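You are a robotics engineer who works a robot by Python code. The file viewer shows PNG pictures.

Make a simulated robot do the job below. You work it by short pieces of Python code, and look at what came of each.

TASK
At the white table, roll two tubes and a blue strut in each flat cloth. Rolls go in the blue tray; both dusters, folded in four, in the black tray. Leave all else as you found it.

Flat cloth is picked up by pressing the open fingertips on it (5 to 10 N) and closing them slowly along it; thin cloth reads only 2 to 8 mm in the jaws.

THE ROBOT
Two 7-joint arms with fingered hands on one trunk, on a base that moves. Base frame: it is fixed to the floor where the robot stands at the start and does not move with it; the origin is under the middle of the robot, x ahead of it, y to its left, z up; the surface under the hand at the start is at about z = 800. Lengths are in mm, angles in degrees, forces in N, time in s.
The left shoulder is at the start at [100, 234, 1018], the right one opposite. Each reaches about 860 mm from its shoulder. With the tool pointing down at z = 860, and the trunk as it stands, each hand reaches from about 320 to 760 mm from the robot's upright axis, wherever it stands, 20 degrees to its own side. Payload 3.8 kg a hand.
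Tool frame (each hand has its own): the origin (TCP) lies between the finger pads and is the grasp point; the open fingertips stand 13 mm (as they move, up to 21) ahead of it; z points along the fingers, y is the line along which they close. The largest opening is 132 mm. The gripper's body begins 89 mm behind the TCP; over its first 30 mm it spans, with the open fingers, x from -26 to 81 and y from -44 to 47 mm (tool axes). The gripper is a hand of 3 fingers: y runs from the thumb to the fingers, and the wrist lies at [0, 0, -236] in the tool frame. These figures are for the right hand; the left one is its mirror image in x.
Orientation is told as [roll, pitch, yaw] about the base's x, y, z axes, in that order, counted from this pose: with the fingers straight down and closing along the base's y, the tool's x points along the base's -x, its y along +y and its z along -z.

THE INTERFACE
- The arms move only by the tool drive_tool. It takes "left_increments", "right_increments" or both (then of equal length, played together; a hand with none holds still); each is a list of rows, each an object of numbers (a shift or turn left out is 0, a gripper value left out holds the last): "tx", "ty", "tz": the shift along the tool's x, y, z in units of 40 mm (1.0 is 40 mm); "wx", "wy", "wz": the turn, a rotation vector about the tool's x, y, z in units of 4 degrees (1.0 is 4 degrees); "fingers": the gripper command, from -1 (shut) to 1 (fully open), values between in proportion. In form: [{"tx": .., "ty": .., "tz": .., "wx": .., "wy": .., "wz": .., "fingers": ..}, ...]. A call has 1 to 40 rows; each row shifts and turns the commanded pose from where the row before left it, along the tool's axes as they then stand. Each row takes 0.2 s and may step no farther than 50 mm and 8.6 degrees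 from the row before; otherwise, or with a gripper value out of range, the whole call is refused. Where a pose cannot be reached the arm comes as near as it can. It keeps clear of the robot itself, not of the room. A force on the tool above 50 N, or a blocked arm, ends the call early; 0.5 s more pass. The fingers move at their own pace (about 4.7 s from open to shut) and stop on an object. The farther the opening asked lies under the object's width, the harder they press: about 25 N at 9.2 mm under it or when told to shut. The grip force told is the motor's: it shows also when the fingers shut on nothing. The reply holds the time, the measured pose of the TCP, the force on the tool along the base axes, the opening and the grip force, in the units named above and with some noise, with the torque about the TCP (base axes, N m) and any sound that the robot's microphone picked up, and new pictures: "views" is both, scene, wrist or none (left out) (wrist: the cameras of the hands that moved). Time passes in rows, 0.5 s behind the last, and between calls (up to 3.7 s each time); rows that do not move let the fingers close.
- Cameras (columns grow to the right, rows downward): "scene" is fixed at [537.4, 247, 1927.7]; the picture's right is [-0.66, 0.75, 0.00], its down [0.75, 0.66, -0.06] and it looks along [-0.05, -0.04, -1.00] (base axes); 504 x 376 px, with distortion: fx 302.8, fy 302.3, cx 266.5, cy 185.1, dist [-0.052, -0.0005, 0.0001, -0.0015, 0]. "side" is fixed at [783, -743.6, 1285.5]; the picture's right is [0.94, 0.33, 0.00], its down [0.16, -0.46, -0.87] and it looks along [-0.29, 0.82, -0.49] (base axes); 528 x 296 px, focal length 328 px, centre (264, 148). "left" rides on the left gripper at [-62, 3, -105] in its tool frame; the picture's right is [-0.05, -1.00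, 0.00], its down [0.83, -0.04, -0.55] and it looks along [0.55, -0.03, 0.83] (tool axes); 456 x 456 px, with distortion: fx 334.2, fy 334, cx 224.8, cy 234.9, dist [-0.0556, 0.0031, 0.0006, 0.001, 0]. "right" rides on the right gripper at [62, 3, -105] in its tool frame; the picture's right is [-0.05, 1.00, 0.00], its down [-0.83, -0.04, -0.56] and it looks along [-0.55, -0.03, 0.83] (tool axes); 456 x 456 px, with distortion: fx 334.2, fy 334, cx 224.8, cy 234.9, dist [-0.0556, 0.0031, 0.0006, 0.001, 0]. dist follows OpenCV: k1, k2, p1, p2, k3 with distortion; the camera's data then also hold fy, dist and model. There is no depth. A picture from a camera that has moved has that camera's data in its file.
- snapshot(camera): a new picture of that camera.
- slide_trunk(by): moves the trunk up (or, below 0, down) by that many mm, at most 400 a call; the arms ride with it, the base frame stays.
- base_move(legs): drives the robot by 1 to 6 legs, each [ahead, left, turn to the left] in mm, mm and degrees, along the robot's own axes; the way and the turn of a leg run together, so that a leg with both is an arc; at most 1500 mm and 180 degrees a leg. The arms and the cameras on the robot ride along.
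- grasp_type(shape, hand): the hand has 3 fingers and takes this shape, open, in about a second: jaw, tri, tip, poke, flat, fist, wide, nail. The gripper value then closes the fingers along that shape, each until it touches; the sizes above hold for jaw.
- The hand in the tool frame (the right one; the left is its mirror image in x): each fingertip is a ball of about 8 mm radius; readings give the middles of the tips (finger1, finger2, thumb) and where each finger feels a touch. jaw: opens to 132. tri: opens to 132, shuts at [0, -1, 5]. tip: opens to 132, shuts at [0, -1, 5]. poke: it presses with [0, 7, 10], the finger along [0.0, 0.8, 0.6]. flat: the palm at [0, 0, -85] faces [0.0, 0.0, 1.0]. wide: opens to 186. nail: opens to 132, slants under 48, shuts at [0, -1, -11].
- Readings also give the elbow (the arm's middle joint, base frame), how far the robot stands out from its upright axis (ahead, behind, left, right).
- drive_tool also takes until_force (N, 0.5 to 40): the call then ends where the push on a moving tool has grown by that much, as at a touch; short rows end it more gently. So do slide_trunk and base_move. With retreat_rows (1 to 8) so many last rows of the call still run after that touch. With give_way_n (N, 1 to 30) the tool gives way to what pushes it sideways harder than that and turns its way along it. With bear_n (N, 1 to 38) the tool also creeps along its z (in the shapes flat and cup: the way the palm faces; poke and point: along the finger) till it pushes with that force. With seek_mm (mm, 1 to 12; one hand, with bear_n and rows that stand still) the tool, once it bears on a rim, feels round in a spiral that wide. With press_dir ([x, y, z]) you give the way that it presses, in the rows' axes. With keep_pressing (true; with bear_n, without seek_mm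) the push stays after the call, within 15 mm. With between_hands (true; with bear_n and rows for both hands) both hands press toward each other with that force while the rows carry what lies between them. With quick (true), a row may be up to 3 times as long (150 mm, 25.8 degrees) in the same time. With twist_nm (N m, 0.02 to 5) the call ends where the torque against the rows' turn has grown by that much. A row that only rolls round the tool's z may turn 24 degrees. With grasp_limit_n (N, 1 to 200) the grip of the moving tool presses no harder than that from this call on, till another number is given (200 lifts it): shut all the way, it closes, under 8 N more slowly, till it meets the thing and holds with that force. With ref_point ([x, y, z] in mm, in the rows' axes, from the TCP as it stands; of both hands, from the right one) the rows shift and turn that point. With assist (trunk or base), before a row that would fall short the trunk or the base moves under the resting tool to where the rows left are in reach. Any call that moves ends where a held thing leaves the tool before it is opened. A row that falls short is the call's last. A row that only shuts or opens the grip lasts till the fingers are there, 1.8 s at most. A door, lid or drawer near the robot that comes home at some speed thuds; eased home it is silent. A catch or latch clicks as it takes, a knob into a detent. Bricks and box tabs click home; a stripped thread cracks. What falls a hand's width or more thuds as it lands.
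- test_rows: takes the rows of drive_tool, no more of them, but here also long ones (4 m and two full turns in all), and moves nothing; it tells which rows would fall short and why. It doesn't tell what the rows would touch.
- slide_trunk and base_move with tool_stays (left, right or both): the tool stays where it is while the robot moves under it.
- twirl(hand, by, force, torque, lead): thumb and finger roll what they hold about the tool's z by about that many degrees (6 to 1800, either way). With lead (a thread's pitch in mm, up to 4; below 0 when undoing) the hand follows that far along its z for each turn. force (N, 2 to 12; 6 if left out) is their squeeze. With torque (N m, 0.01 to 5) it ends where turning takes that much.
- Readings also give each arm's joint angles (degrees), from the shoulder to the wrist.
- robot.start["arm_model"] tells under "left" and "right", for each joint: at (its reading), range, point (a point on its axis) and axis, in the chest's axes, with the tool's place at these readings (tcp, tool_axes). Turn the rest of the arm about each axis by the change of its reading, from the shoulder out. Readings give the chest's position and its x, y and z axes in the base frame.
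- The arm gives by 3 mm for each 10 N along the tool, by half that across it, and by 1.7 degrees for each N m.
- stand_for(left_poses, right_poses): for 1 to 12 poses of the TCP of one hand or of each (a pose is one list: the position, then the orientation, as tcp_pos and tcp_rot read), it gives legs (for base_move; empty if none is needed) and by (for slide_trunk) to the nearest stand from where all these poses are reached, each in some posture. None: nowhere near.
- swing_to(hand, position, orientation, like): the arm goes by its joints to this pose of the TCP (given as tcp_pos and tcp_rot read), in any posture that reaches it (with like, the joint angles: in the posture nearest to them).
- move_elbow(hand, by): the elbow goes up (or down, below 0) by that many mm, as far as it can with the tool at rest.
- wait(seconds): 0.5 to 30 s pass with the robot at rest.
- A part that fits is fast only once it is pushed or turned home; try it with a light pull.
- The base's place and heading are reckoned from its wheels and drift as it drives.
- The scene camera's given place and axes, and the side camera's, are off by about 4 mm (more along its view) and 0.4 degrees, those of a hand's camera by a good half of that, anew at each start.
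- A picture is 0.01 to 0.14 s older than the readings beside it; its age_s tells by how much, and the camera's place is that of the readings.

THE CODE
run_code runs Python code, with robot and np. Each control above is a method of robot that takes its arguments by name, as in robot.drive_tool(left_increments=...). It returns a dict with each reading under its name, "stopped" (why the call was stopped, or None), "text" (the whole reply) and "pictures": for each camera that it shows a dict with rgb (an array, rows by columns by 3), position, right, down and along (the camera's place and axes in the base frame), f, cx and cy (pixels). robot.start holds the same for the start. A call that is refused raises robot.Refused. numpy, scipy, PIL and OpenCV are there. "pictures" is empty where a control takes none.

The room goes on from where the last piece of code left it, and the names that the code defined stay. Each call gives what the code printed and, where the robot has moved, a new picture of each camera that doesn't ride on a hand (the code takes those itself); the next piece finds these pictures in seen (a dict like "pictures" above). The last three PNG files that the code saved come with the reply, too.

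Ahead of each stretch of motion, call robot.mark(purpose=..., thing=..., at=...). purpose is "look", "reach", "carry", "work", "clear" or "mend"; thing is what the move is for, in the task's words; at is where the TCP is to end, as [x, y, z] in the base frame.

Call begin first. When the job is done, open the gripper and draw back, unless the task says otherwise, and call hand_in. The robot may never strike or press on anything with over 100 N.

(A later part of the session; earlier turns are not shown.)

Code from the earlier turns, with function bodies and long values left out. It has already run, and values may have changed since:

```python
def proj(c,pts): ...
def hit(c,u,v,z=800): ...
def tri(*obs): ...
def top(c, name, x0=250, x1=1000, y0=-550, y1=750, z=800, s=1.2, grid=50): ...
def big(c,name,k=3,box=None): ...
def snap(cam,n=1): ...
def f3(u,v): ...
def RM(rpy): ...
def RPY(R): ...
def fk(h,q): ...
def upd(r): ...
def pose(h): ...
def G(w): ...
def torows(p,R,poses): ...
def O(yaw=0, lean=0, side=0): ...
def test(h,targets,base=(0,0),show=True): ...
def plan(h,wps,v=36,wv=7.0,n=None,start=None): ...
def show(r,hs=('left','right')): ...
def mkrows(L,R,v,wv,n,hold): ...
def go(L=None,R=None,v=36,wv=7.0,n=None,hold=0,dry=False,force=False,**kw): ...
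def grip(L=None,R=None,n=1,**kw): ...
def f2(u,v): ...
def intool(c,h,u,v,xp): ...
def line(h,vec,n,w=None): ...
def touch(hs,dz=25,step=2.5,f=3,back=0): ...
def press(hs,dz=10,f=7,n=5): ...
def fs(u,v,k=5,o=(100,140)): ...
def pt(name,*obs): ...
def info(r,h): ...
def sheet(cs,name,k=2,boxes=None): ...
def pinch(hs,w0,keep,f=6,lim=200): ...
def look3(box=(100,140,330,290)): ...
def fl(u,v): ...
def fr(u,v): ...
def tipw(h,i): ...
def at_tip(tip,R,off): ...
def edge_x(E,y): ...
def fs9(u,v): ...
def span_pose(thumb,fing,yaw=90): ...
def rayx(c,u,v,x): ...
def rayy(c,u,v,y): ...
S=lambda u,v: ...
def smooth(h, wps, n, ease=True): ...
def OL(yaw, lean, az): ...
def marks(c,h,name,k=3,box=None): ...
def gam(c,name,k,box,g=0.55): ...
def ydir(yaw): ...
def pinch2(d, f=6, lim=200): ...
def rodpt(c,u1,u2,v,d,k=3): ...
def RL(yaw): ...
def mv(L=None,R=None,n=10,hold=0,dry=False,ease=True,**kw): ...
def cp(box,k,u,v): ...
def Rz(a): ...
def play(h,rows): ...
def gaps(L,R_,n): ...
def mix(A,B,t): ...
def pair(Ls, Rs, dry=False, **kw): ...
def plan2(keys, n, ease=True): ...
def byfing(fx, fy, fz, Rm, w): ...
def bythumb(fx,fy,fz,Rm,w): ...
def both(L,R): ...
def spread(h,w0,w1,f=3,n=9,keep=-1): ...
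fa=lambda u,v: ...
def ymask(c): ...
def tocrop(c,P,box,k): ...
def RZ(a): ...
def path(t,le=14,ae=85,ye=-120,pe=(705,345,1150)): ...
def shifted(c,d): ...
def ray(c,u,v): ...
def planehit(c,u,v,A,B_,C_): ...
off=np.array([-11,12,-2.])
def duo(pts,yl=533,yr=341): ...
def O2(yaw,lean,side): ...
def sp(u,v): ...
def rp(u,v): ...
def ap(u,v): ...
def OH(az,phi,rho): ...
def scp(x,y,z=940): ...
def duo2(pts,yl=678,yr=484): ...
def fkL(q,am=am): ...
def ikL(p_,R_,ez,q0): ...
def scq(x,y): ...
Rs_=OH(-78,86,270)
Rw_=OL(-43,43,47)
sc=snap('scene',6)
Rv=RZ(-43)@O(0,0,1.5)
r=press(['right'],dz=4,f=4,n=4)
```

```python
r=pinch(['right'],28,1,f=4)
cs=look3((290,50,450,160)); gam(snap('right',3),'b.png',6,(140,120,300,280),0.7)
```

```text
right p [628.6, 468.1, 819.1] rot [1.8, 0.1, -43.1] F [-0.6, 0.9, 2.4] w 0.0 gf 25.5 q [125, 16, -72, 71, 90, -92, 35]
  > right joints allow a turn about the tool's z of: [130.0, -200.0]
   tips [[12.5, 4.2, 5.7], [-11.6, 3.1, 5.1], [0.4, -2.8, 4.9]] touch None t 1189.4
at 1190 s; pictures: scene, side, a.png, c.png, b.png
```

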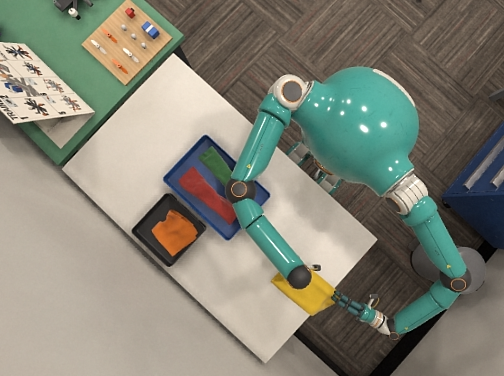

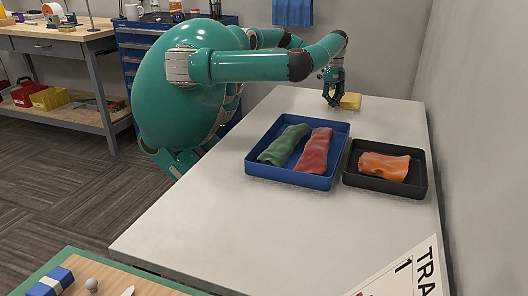

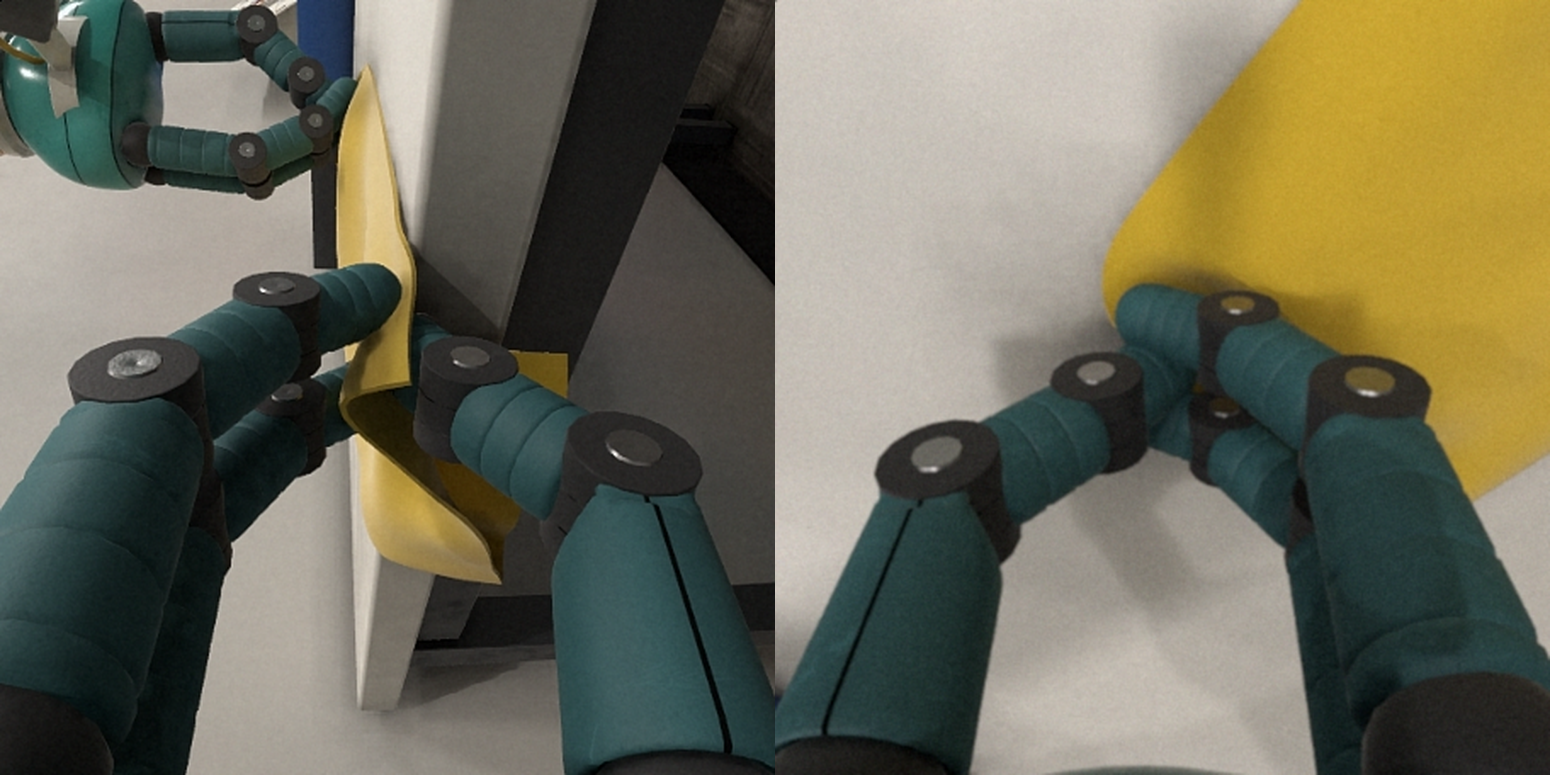

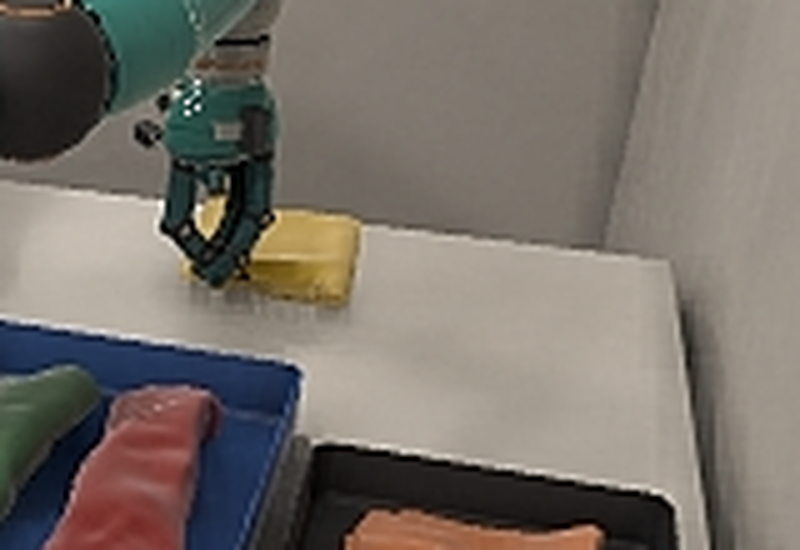

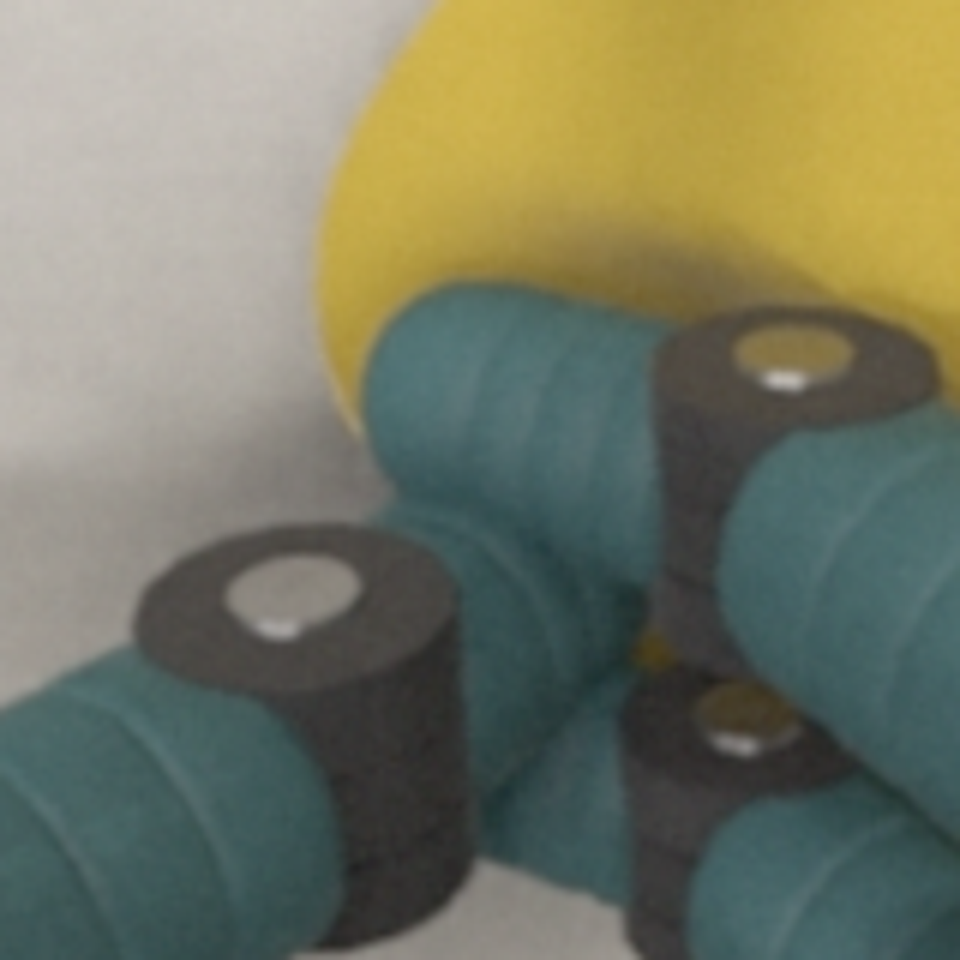

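```python
r=mv(R=[((626,465,830),Rv,None),((612,452,842),OL(-43,8,47),30)],n=6,hold=3)
cs=look3((290,50,450,160)); gam(snap('left',3),'b.png',6,(150,0,280,170),0.7); top(cs[1],'c.png',570,750,420,600,807,5,10)
```

```text
right p [611.9, 451.3, 840.0] rot [7.8, -0.2, -43.2] F [0.5, 0.3, -0.1] w 30.9 gf 0.0 q [124, 23, -70, 86, 87, -91, 44]
  > right joints allow a turn about the tool's z of: [130.0, -210.0]
at 1192 s; pictures: scene, side, a.png, b.png, c.png
```

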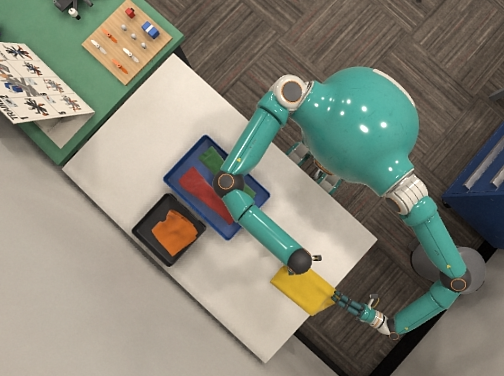

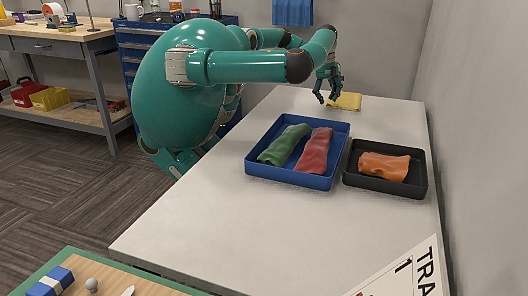

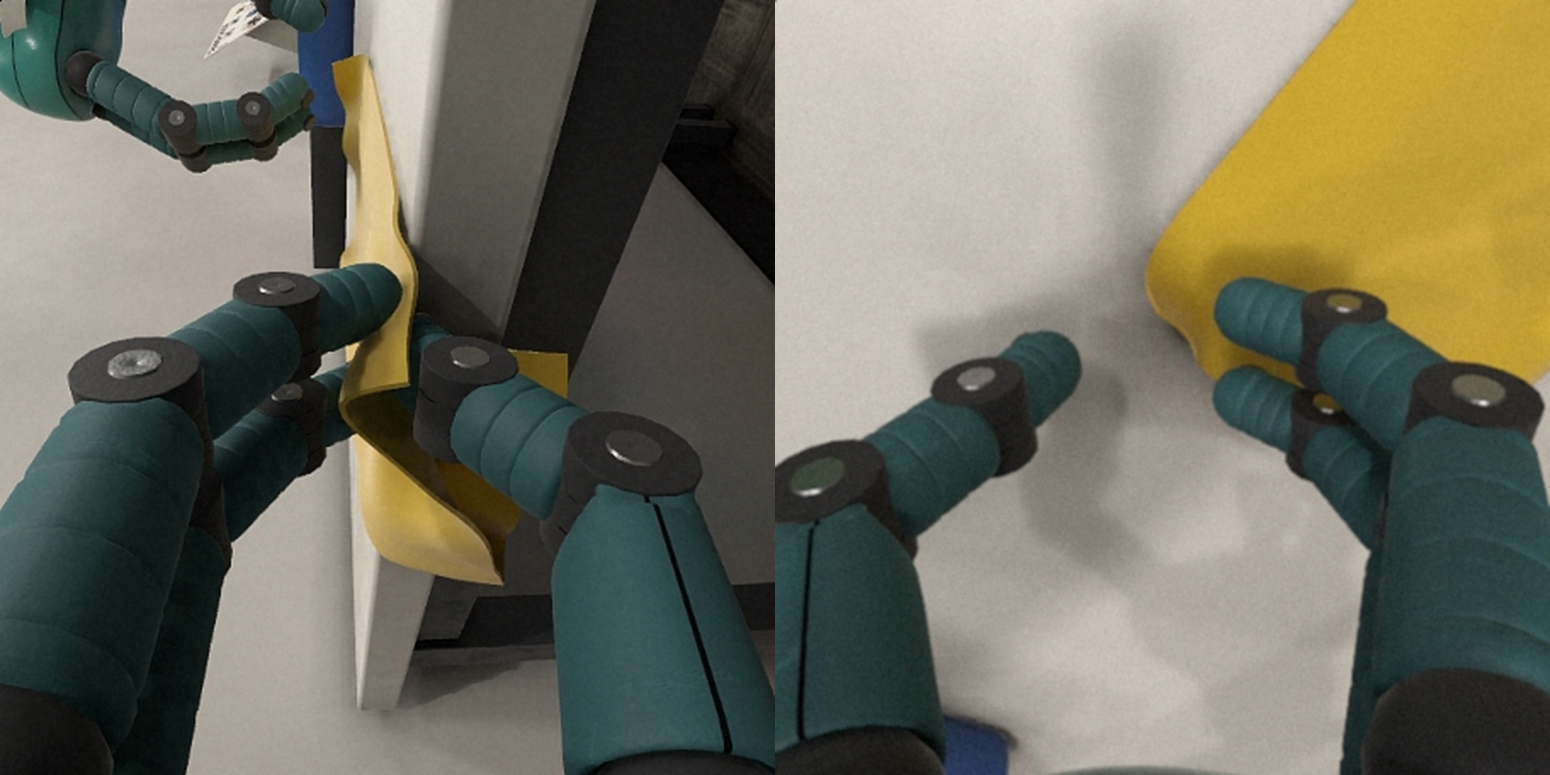

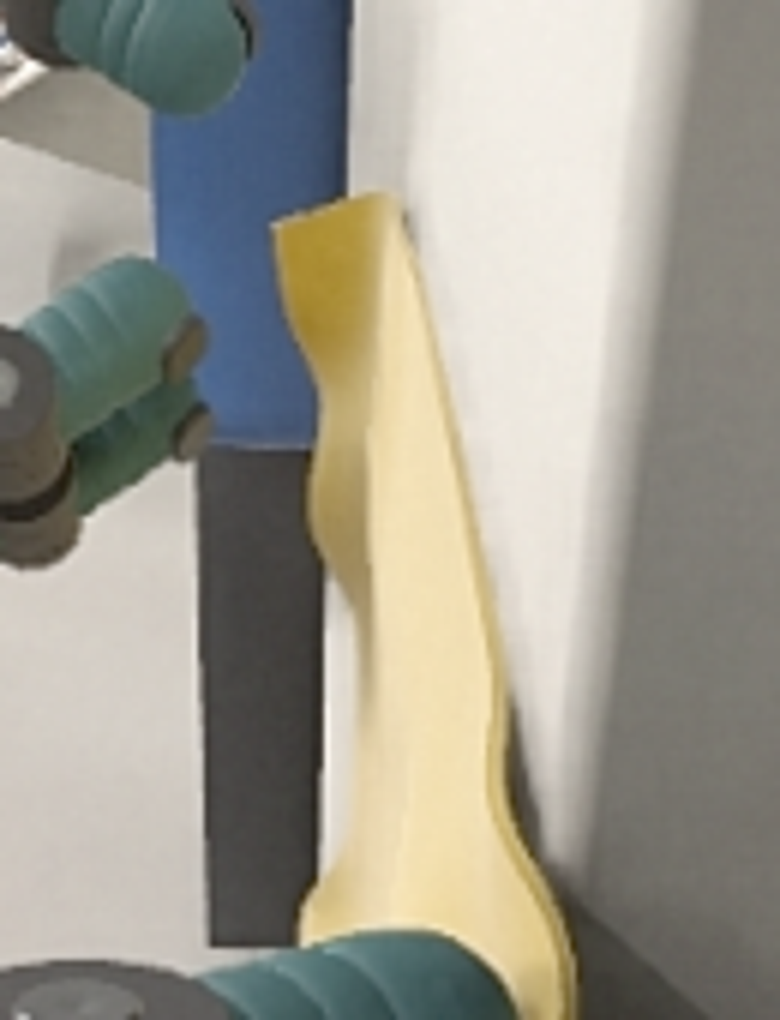

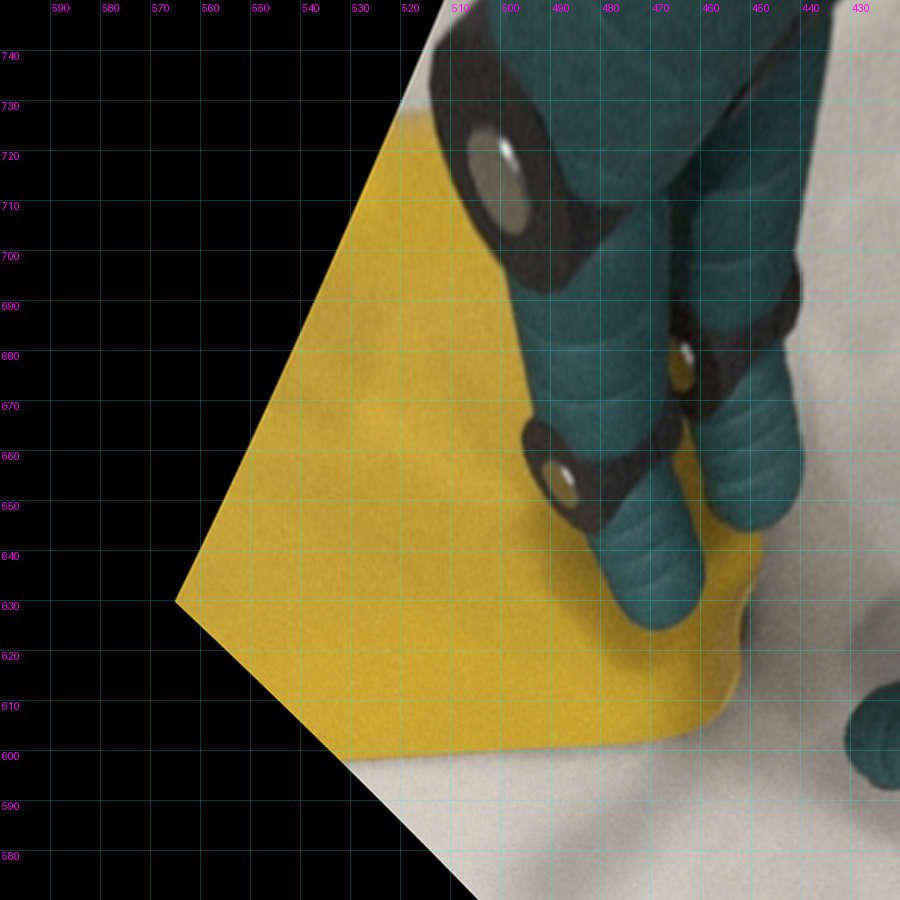

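```python
Rv=O(0,0,1.5)
r=mv(R=[((615,475,842),O(-18,2,3),33),bythumb(615,466,822,Rv,33)],n=8)
r=press(['right'],dz=7,f=6,n=5)
cs=look3((290,50,450,160)); top(cs[1],'b.png',570,750,420,600,807,5,10); print(tipw('right',0),tipw('right',1),tipw('right',2))
```

```text
right p [614.6, 491.3, 826.5] rot [1.5, 0.4, 0.2] F [0.5, 0.6, -0.2] w 33.0 gf 0.1 q [127, 12, -71, 67, 91, -93, -8]
  > right joints allow a turn about the tool's z of: [180.0, -160.0]
right p [614.9, 491.7, 818.7] rot [1.3, 0.0, 0.1] F [0.4, 0.0, 6.9] w 33.2 gf 0.2 q [126, 12, -71, 67, 90, -93, -8]
  > right joints allow a turn about the tool's z of: [180.0, -160.0]
None
[602.45496167 517.49421527 813.88445438] [627.05879065 515.32183885 814.53436208] [614.94398705 466.4972997  814.12704002]
at 1196 s; pictures: scene, side, a.png, c.png, b.png
```

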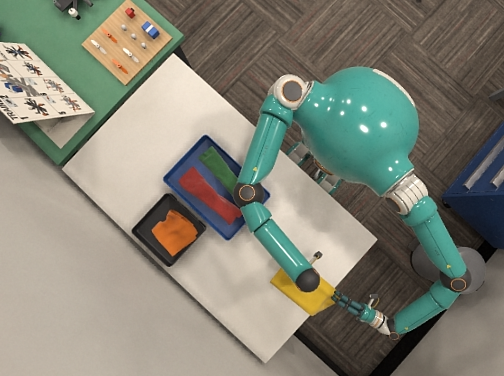

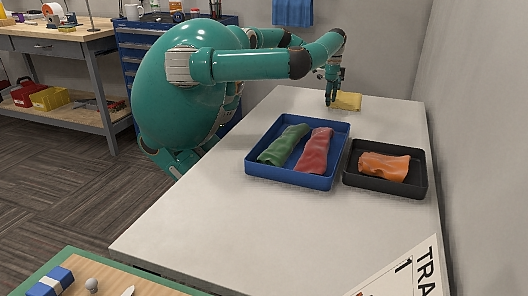

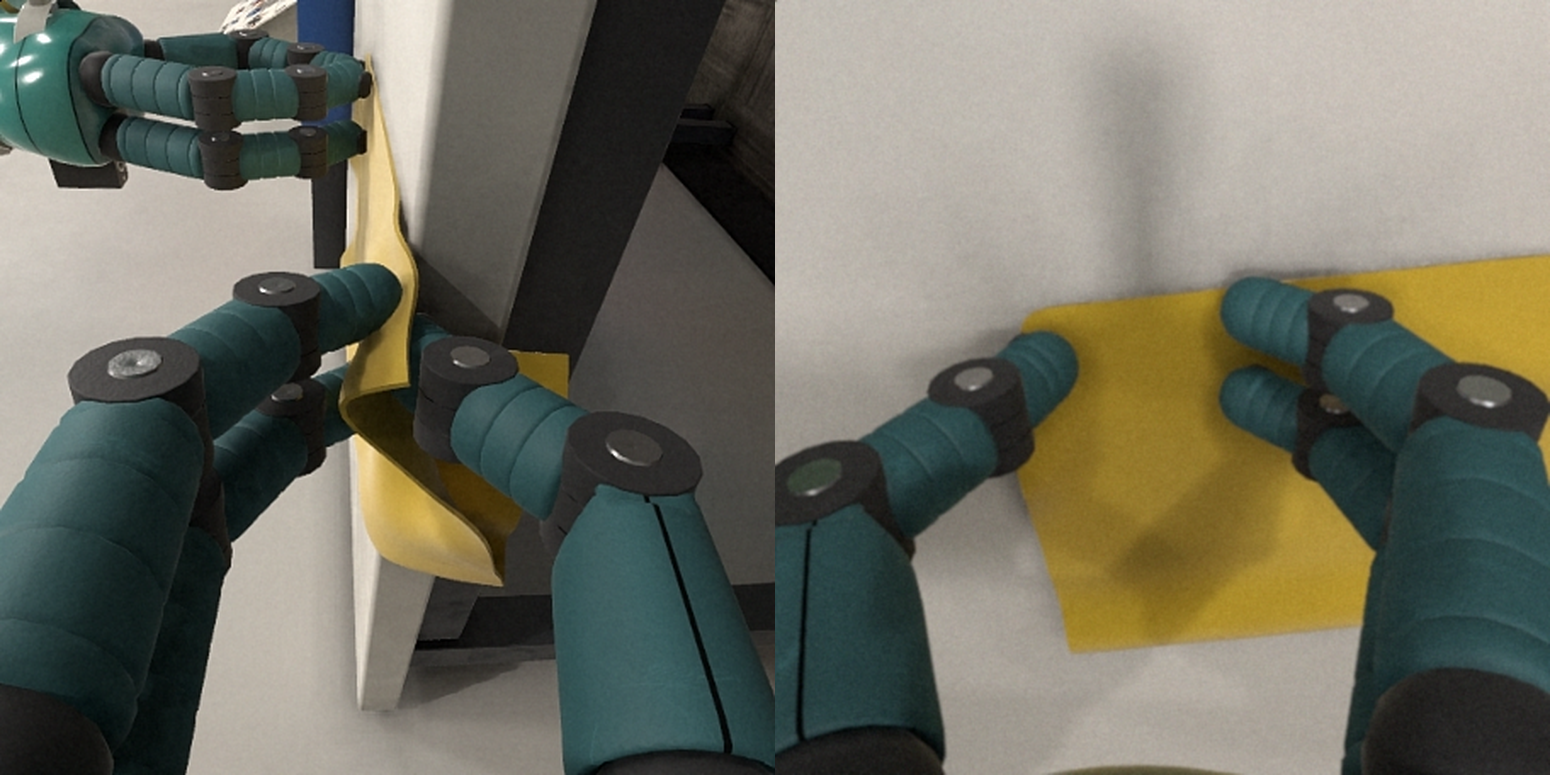

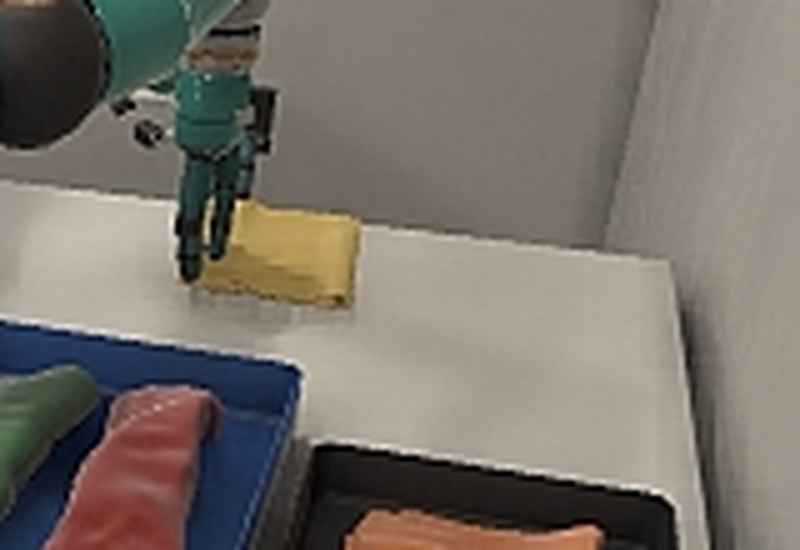

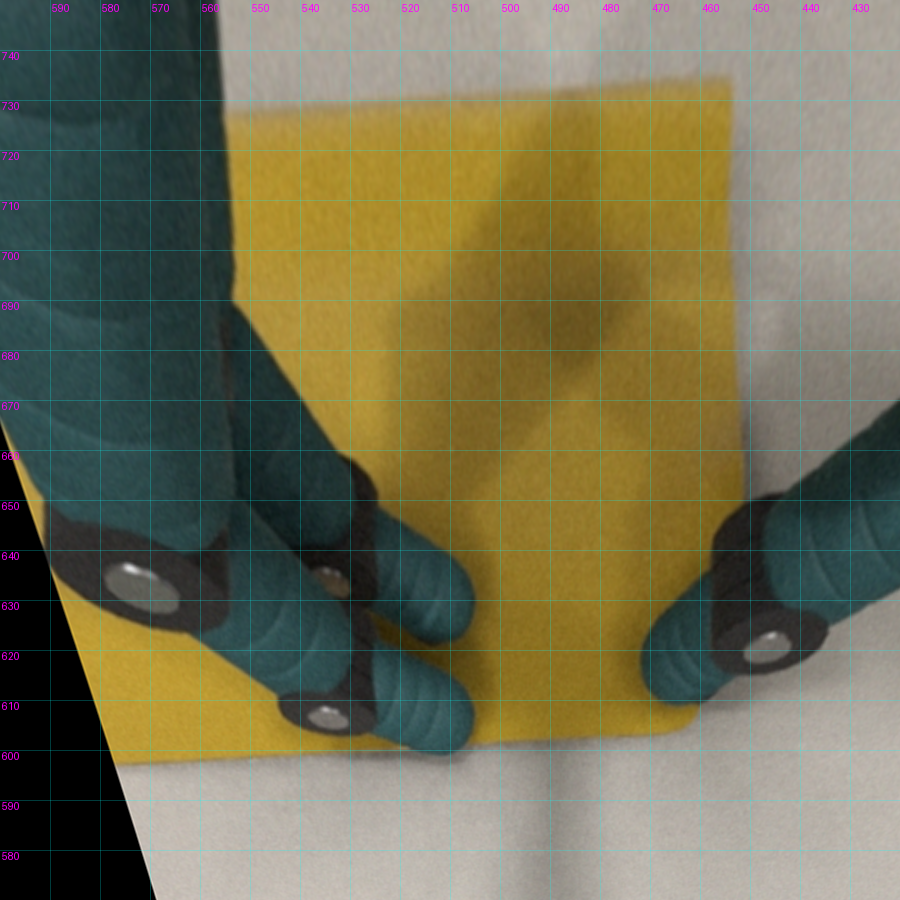

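```python
r=pinch(['right'],34,1,f=6)
cs=look3((290,50,450,160)); gam(snap('right',3),'b.png',5,(120,110,320,300),0.7)
```

```text
right p [615.1, 507.7, 818.6] rot [1.7, 0.0, 0.1] F [0.5, 2.4, 5.1] w 0.0 gf 25.0 q [127, 9, -71, 62, 90, -92, -9]
  > right joints allow a turn about the tool's z of: [180.0, -160.0]
   tips [[12.0, 4.3, 5.1], [-11.3, 4.2, 5.5], [0.2, -8.2, 4.4]] touch None t 1197.8
at 1198 s; pictures: scene, side, a.png, c.png, b.png
```

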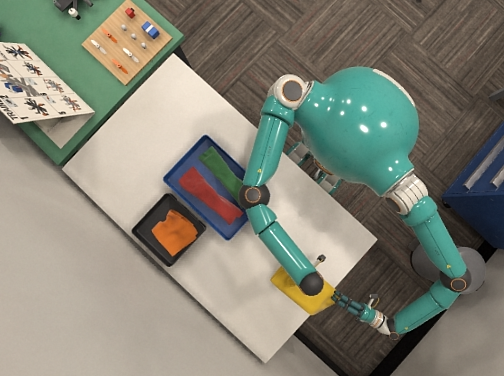

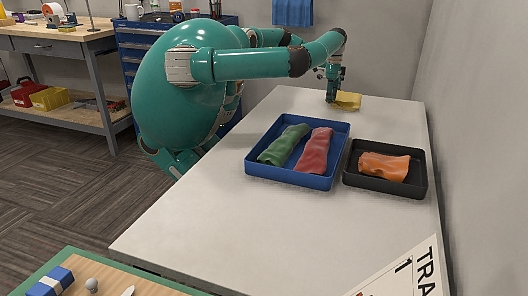

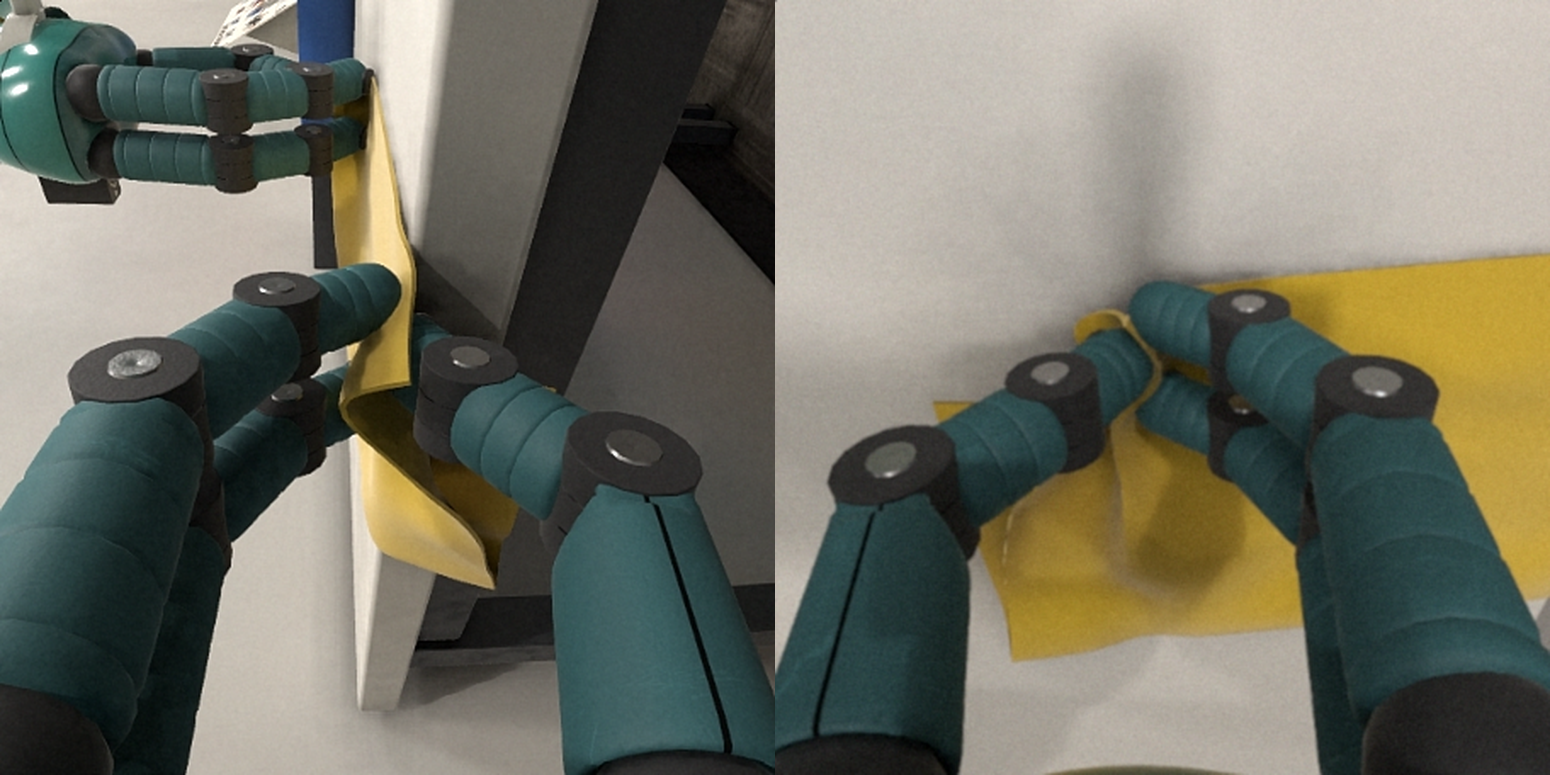

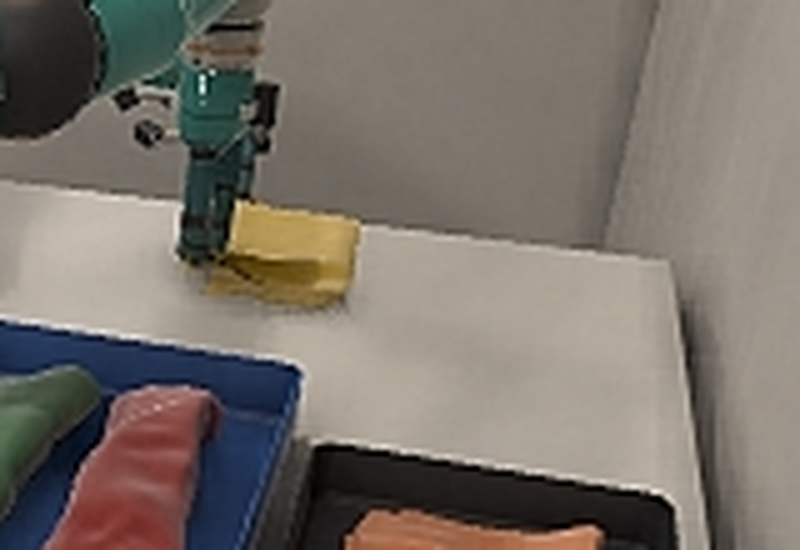

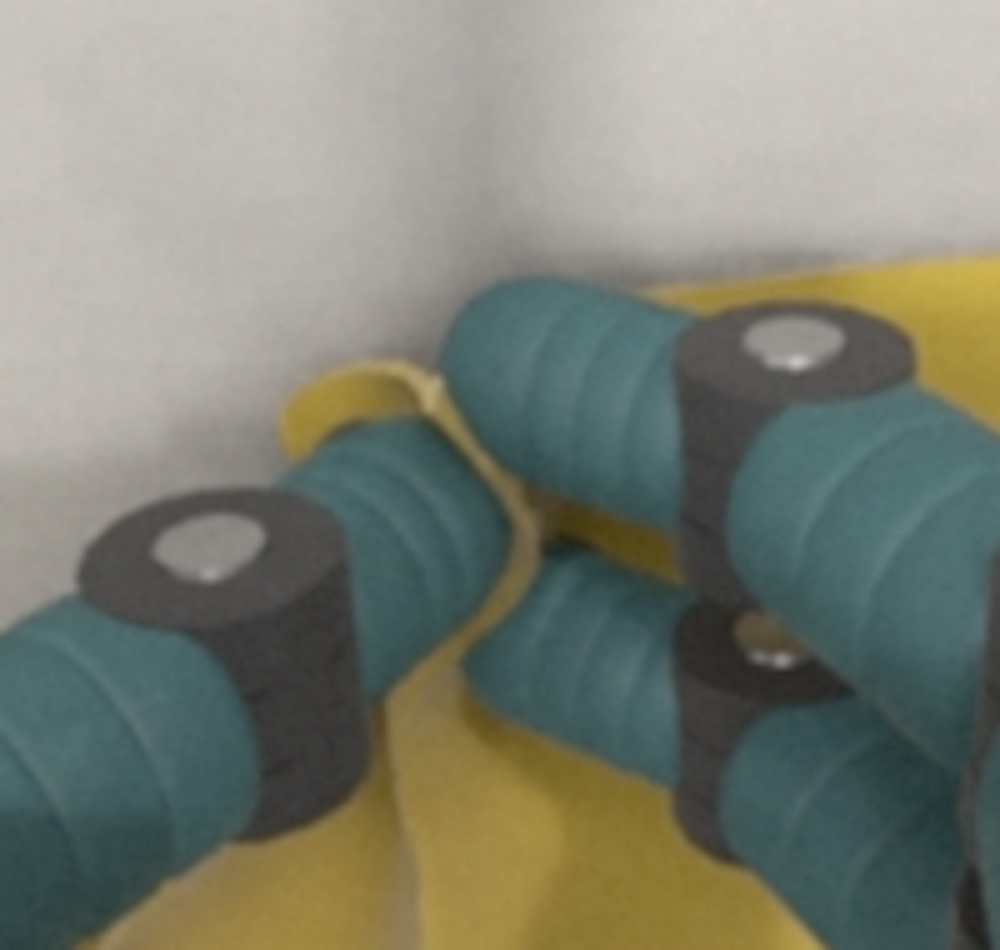

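```python
L_=[((620,674,835),OH(-78,86,278)),((655,676,876),OH(-76,84,292)),((700,678,886),OH(-72,82,302)),((732,678,878),OH(-70,82,304))]
R_=[((624,510,846),OL(0,4,45)),((659,512,885),OL(0,10,50)),((704,514,895),OL(0,16,55)),((736,514,887),OL(0,20,55))]
mv(L=L_,R=R_,n=16,dry=True)
robot.mark(purpose='mend',thing='yellow duster',at=[732,678,878])
r=mv(L=L_,R=R_,n=16,hold=2); print(r['stopped'])
cs=look3((290,50,450,160)); 
sc=snap('scene',6); top(shifted(sc,off),'b.png',520,820,420,760,800,3.2,50)
```

```text
16 [(13.5, 3.5), (12.8, 1.6)] every row is in reach
left p [731.9, 678.1, 877.5] rot [80.6, -33.4, -155.0] F [-0.7, -0.2, 0.7] w 0.0 gf 25.1 q [61, 85, -39, 66, -5, 73, 114]
right p [736.4, 513.1, 883.9] rot [16.3, -11.1, -1.5] F [0.6, 1.4, 0.0] w 0.0 gf 24.7 q [129, 14, -66, 52, 85, -80, -24]
  > left joints allow a turn about the tool's z of: [310.0, -60.0]
  > right joints allow a turn about the tool's z of: [200.0, -140.0]
None
at 1202 s; pictures: scene, side, a.png, c.png, b.png
```

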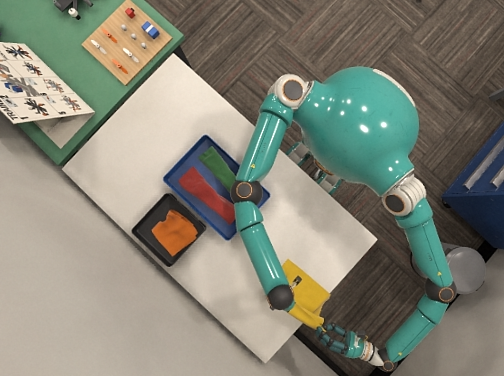

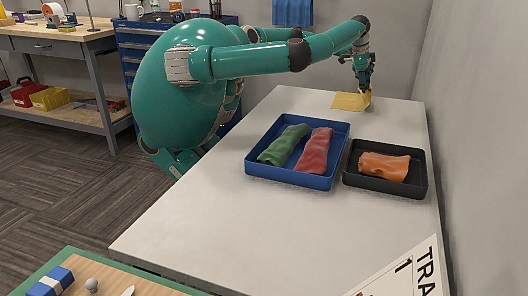

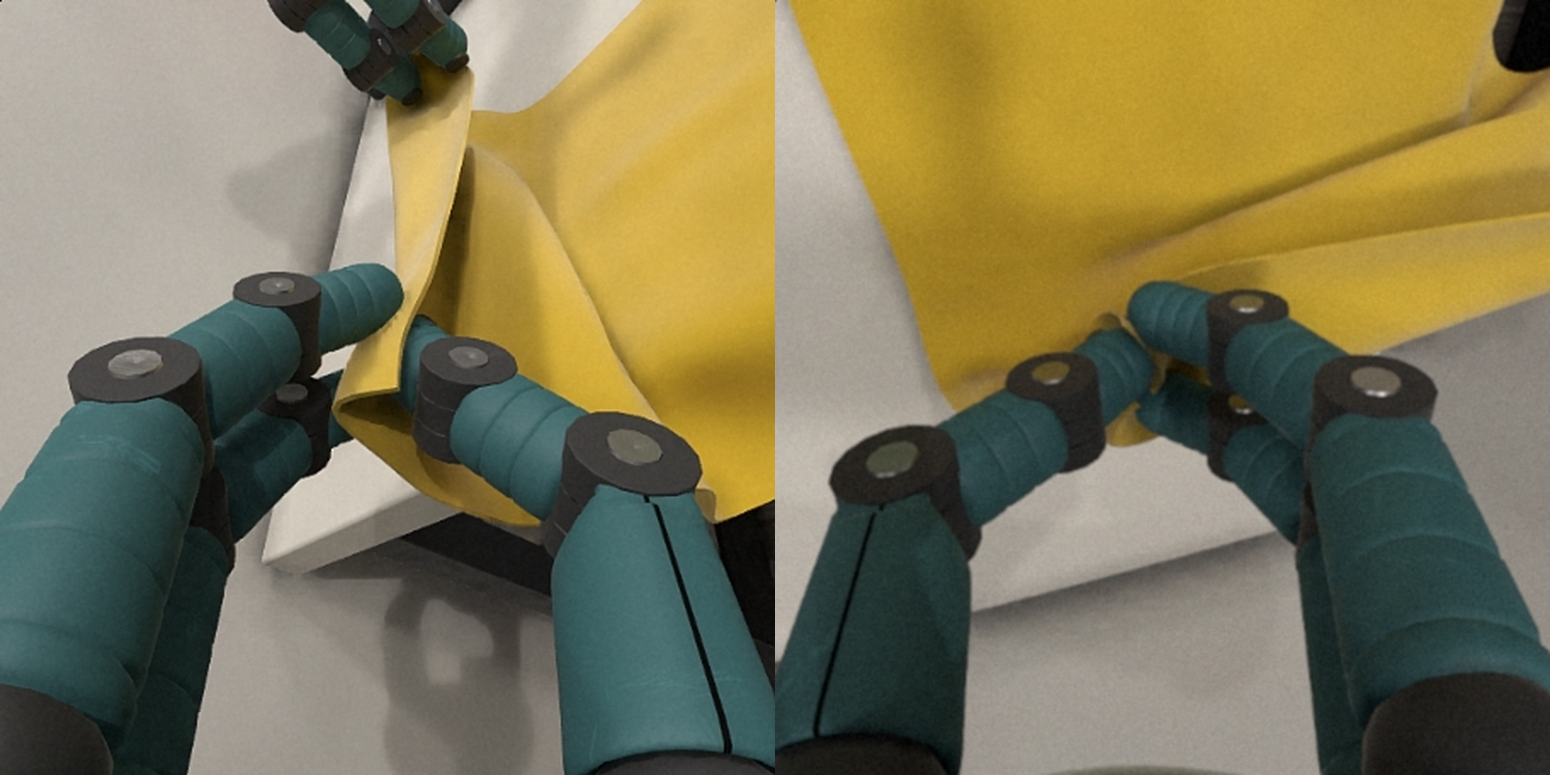

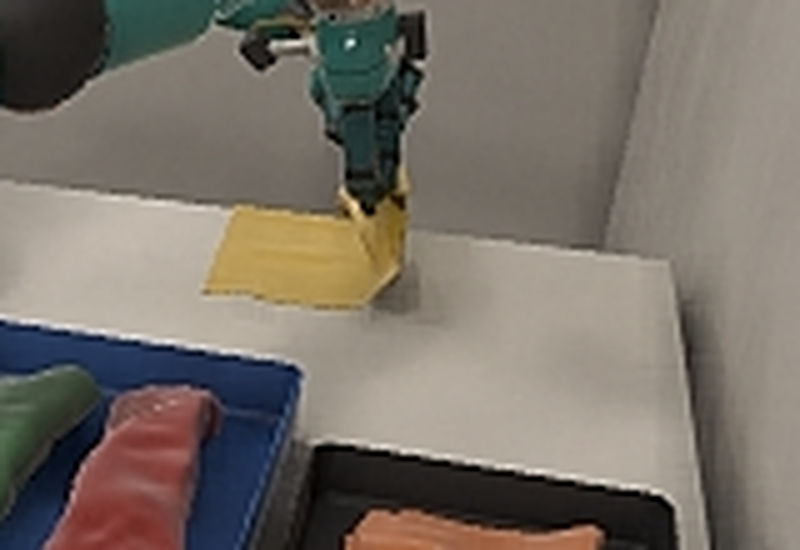

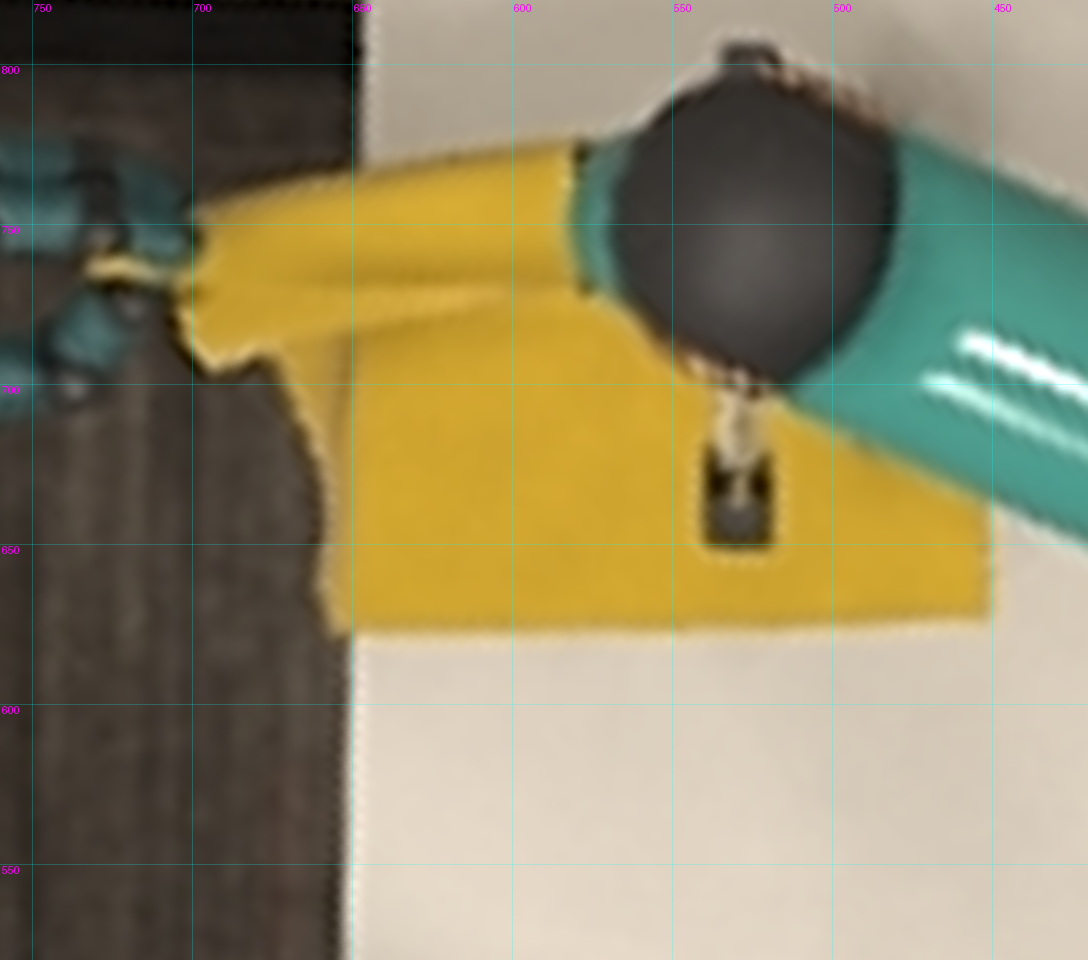

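```python
print(pose('left'),pose('right'))
cs=look3((290,50,450,160)); sc=snap('scene',6); top(shifted(sc,off),'b.png',520,820,420,760,800,3.2,50)
import inspect
```

```text
(array([731.9, 678.1, 877.5]), array([[ 0.75662912,  0.5612303 ,  0.33545928],
       [ 0.35282195,  0.08149573, -0.93213471],
       [-0.55048074,  0.82363766, -0.13635233]])) (array([736.4, 513.1, 883.9]), array([[-0.9809564 , -0.02889122,  0.19206728],
       [ 0.02568725,  0.96089085,  0.27573346],
       [-0.19252197,  0.27541618, -0.94184989]]))
at 1202 s; pictures: a.png, c.png, b.png
```

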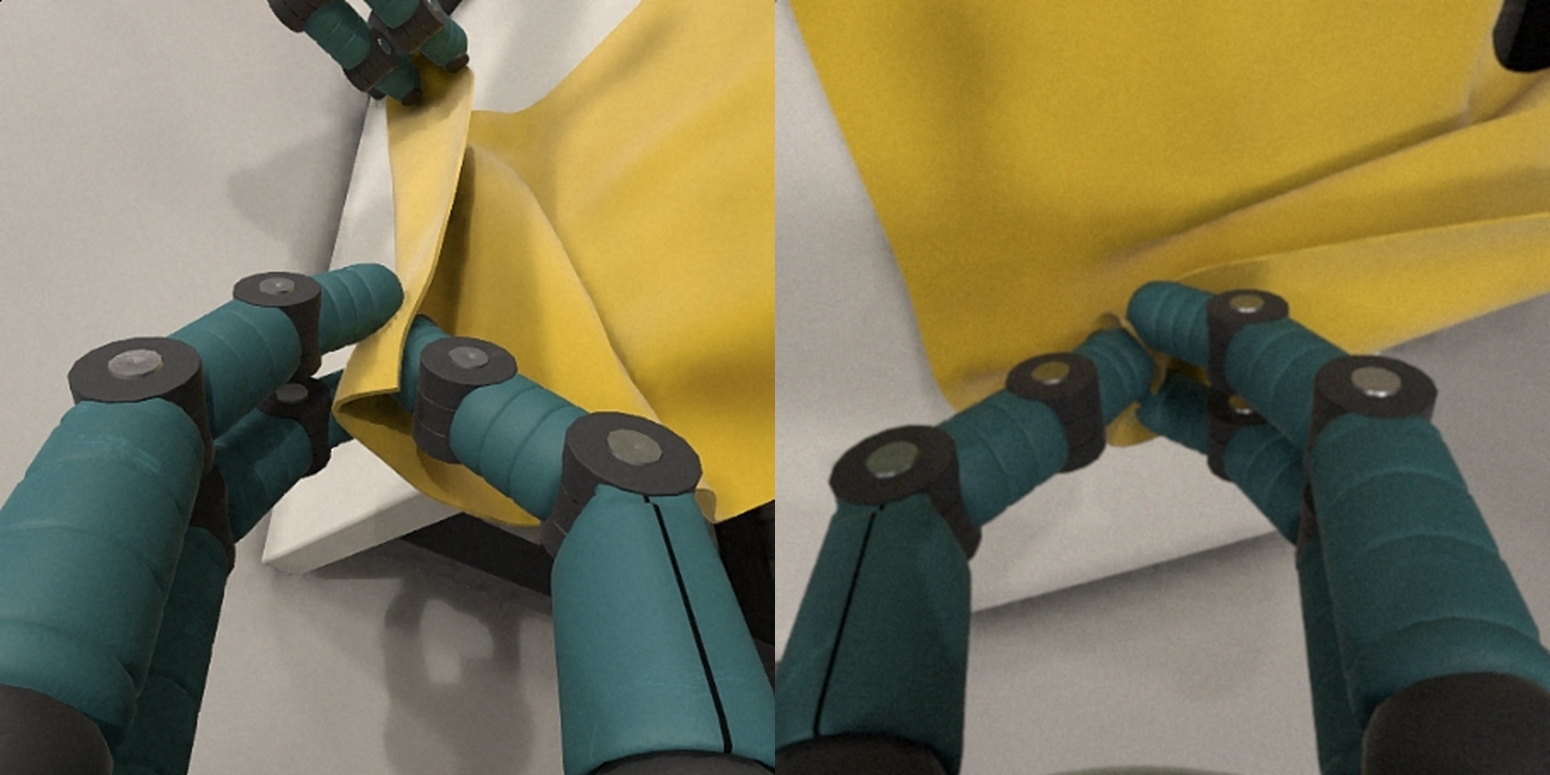

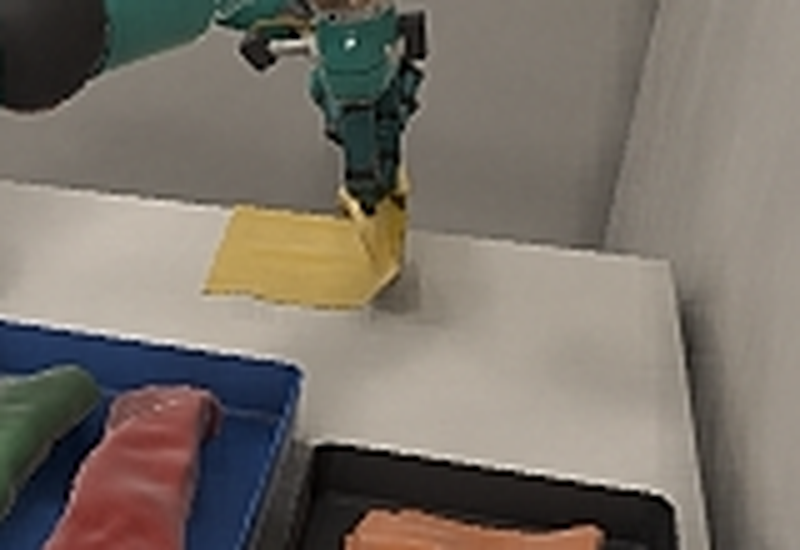

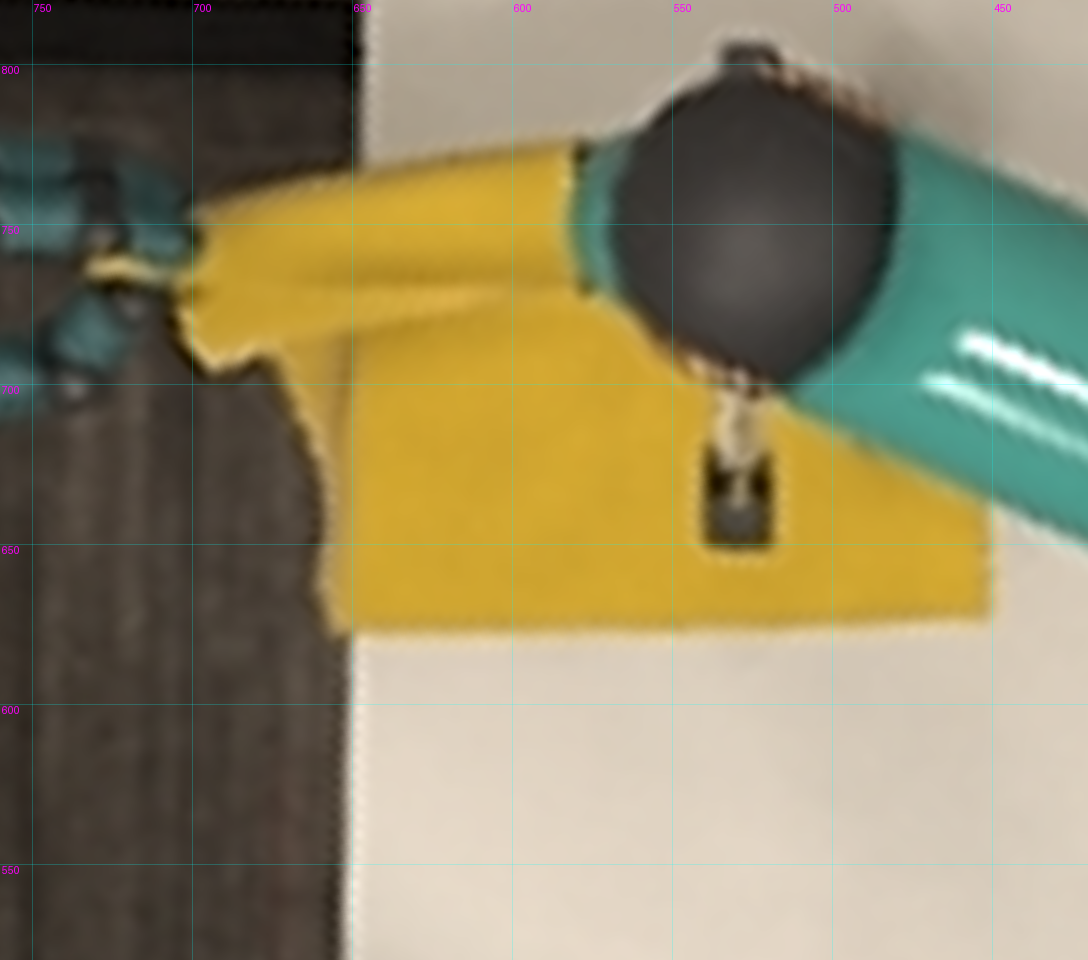

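```python
robot.mark(purpose='work',thing='yellow duster',at=[662,678,824])
Rr0=pose('right')[1]; Rr1=O(0,0,1.5)
L=[((702,679,862),OH(-72,83,292)),((678,679,842),OH(-74,84,281)),((662,679,826),OH(-75,85,274))]
R=[((706,512,873),mix(Rr0,Rr1,.4)),((681,511,855),mix(Rr0,Rr1,.75)),((665,511,840),mix(Rr0,Rr1,.95))]
mv(L=L,R=R,n=10,dry=True)
mv(L=L,R=R,n=10)
cs=look3((290,50,450,160)); sc=snap('scene',6); top(shifted(sc,off),'b.png',520,820,420,760,800,3.2,50)
```

```text
10 [(10.5, 3.9), (10.7, 2.3)] every row is in reach
left p [661.2, 678.0, 827.0] rot [84.9, -4.1, -164.7] F [-0.5, -3.3, 0.7] w 0.0 gf 24.9 q [43, 85, -30, 72, -2, 77, 74]
right p [664.3, 511.6, 839.1] rot [2.3, -0.4, 0.0] F [0.5, 3.7, 0.2] w 0.0 gf 25.3 q [129, 4, -68, 45, 88, -94, -21]
  > left joints allow a turn about the tool's z of: [280.0, -110.0]
  > right joints allow a turn about the tool's z of: [190.0, -150.0]
at 1205 s; pictures: scene, side, a.png, c.png, b.png
```

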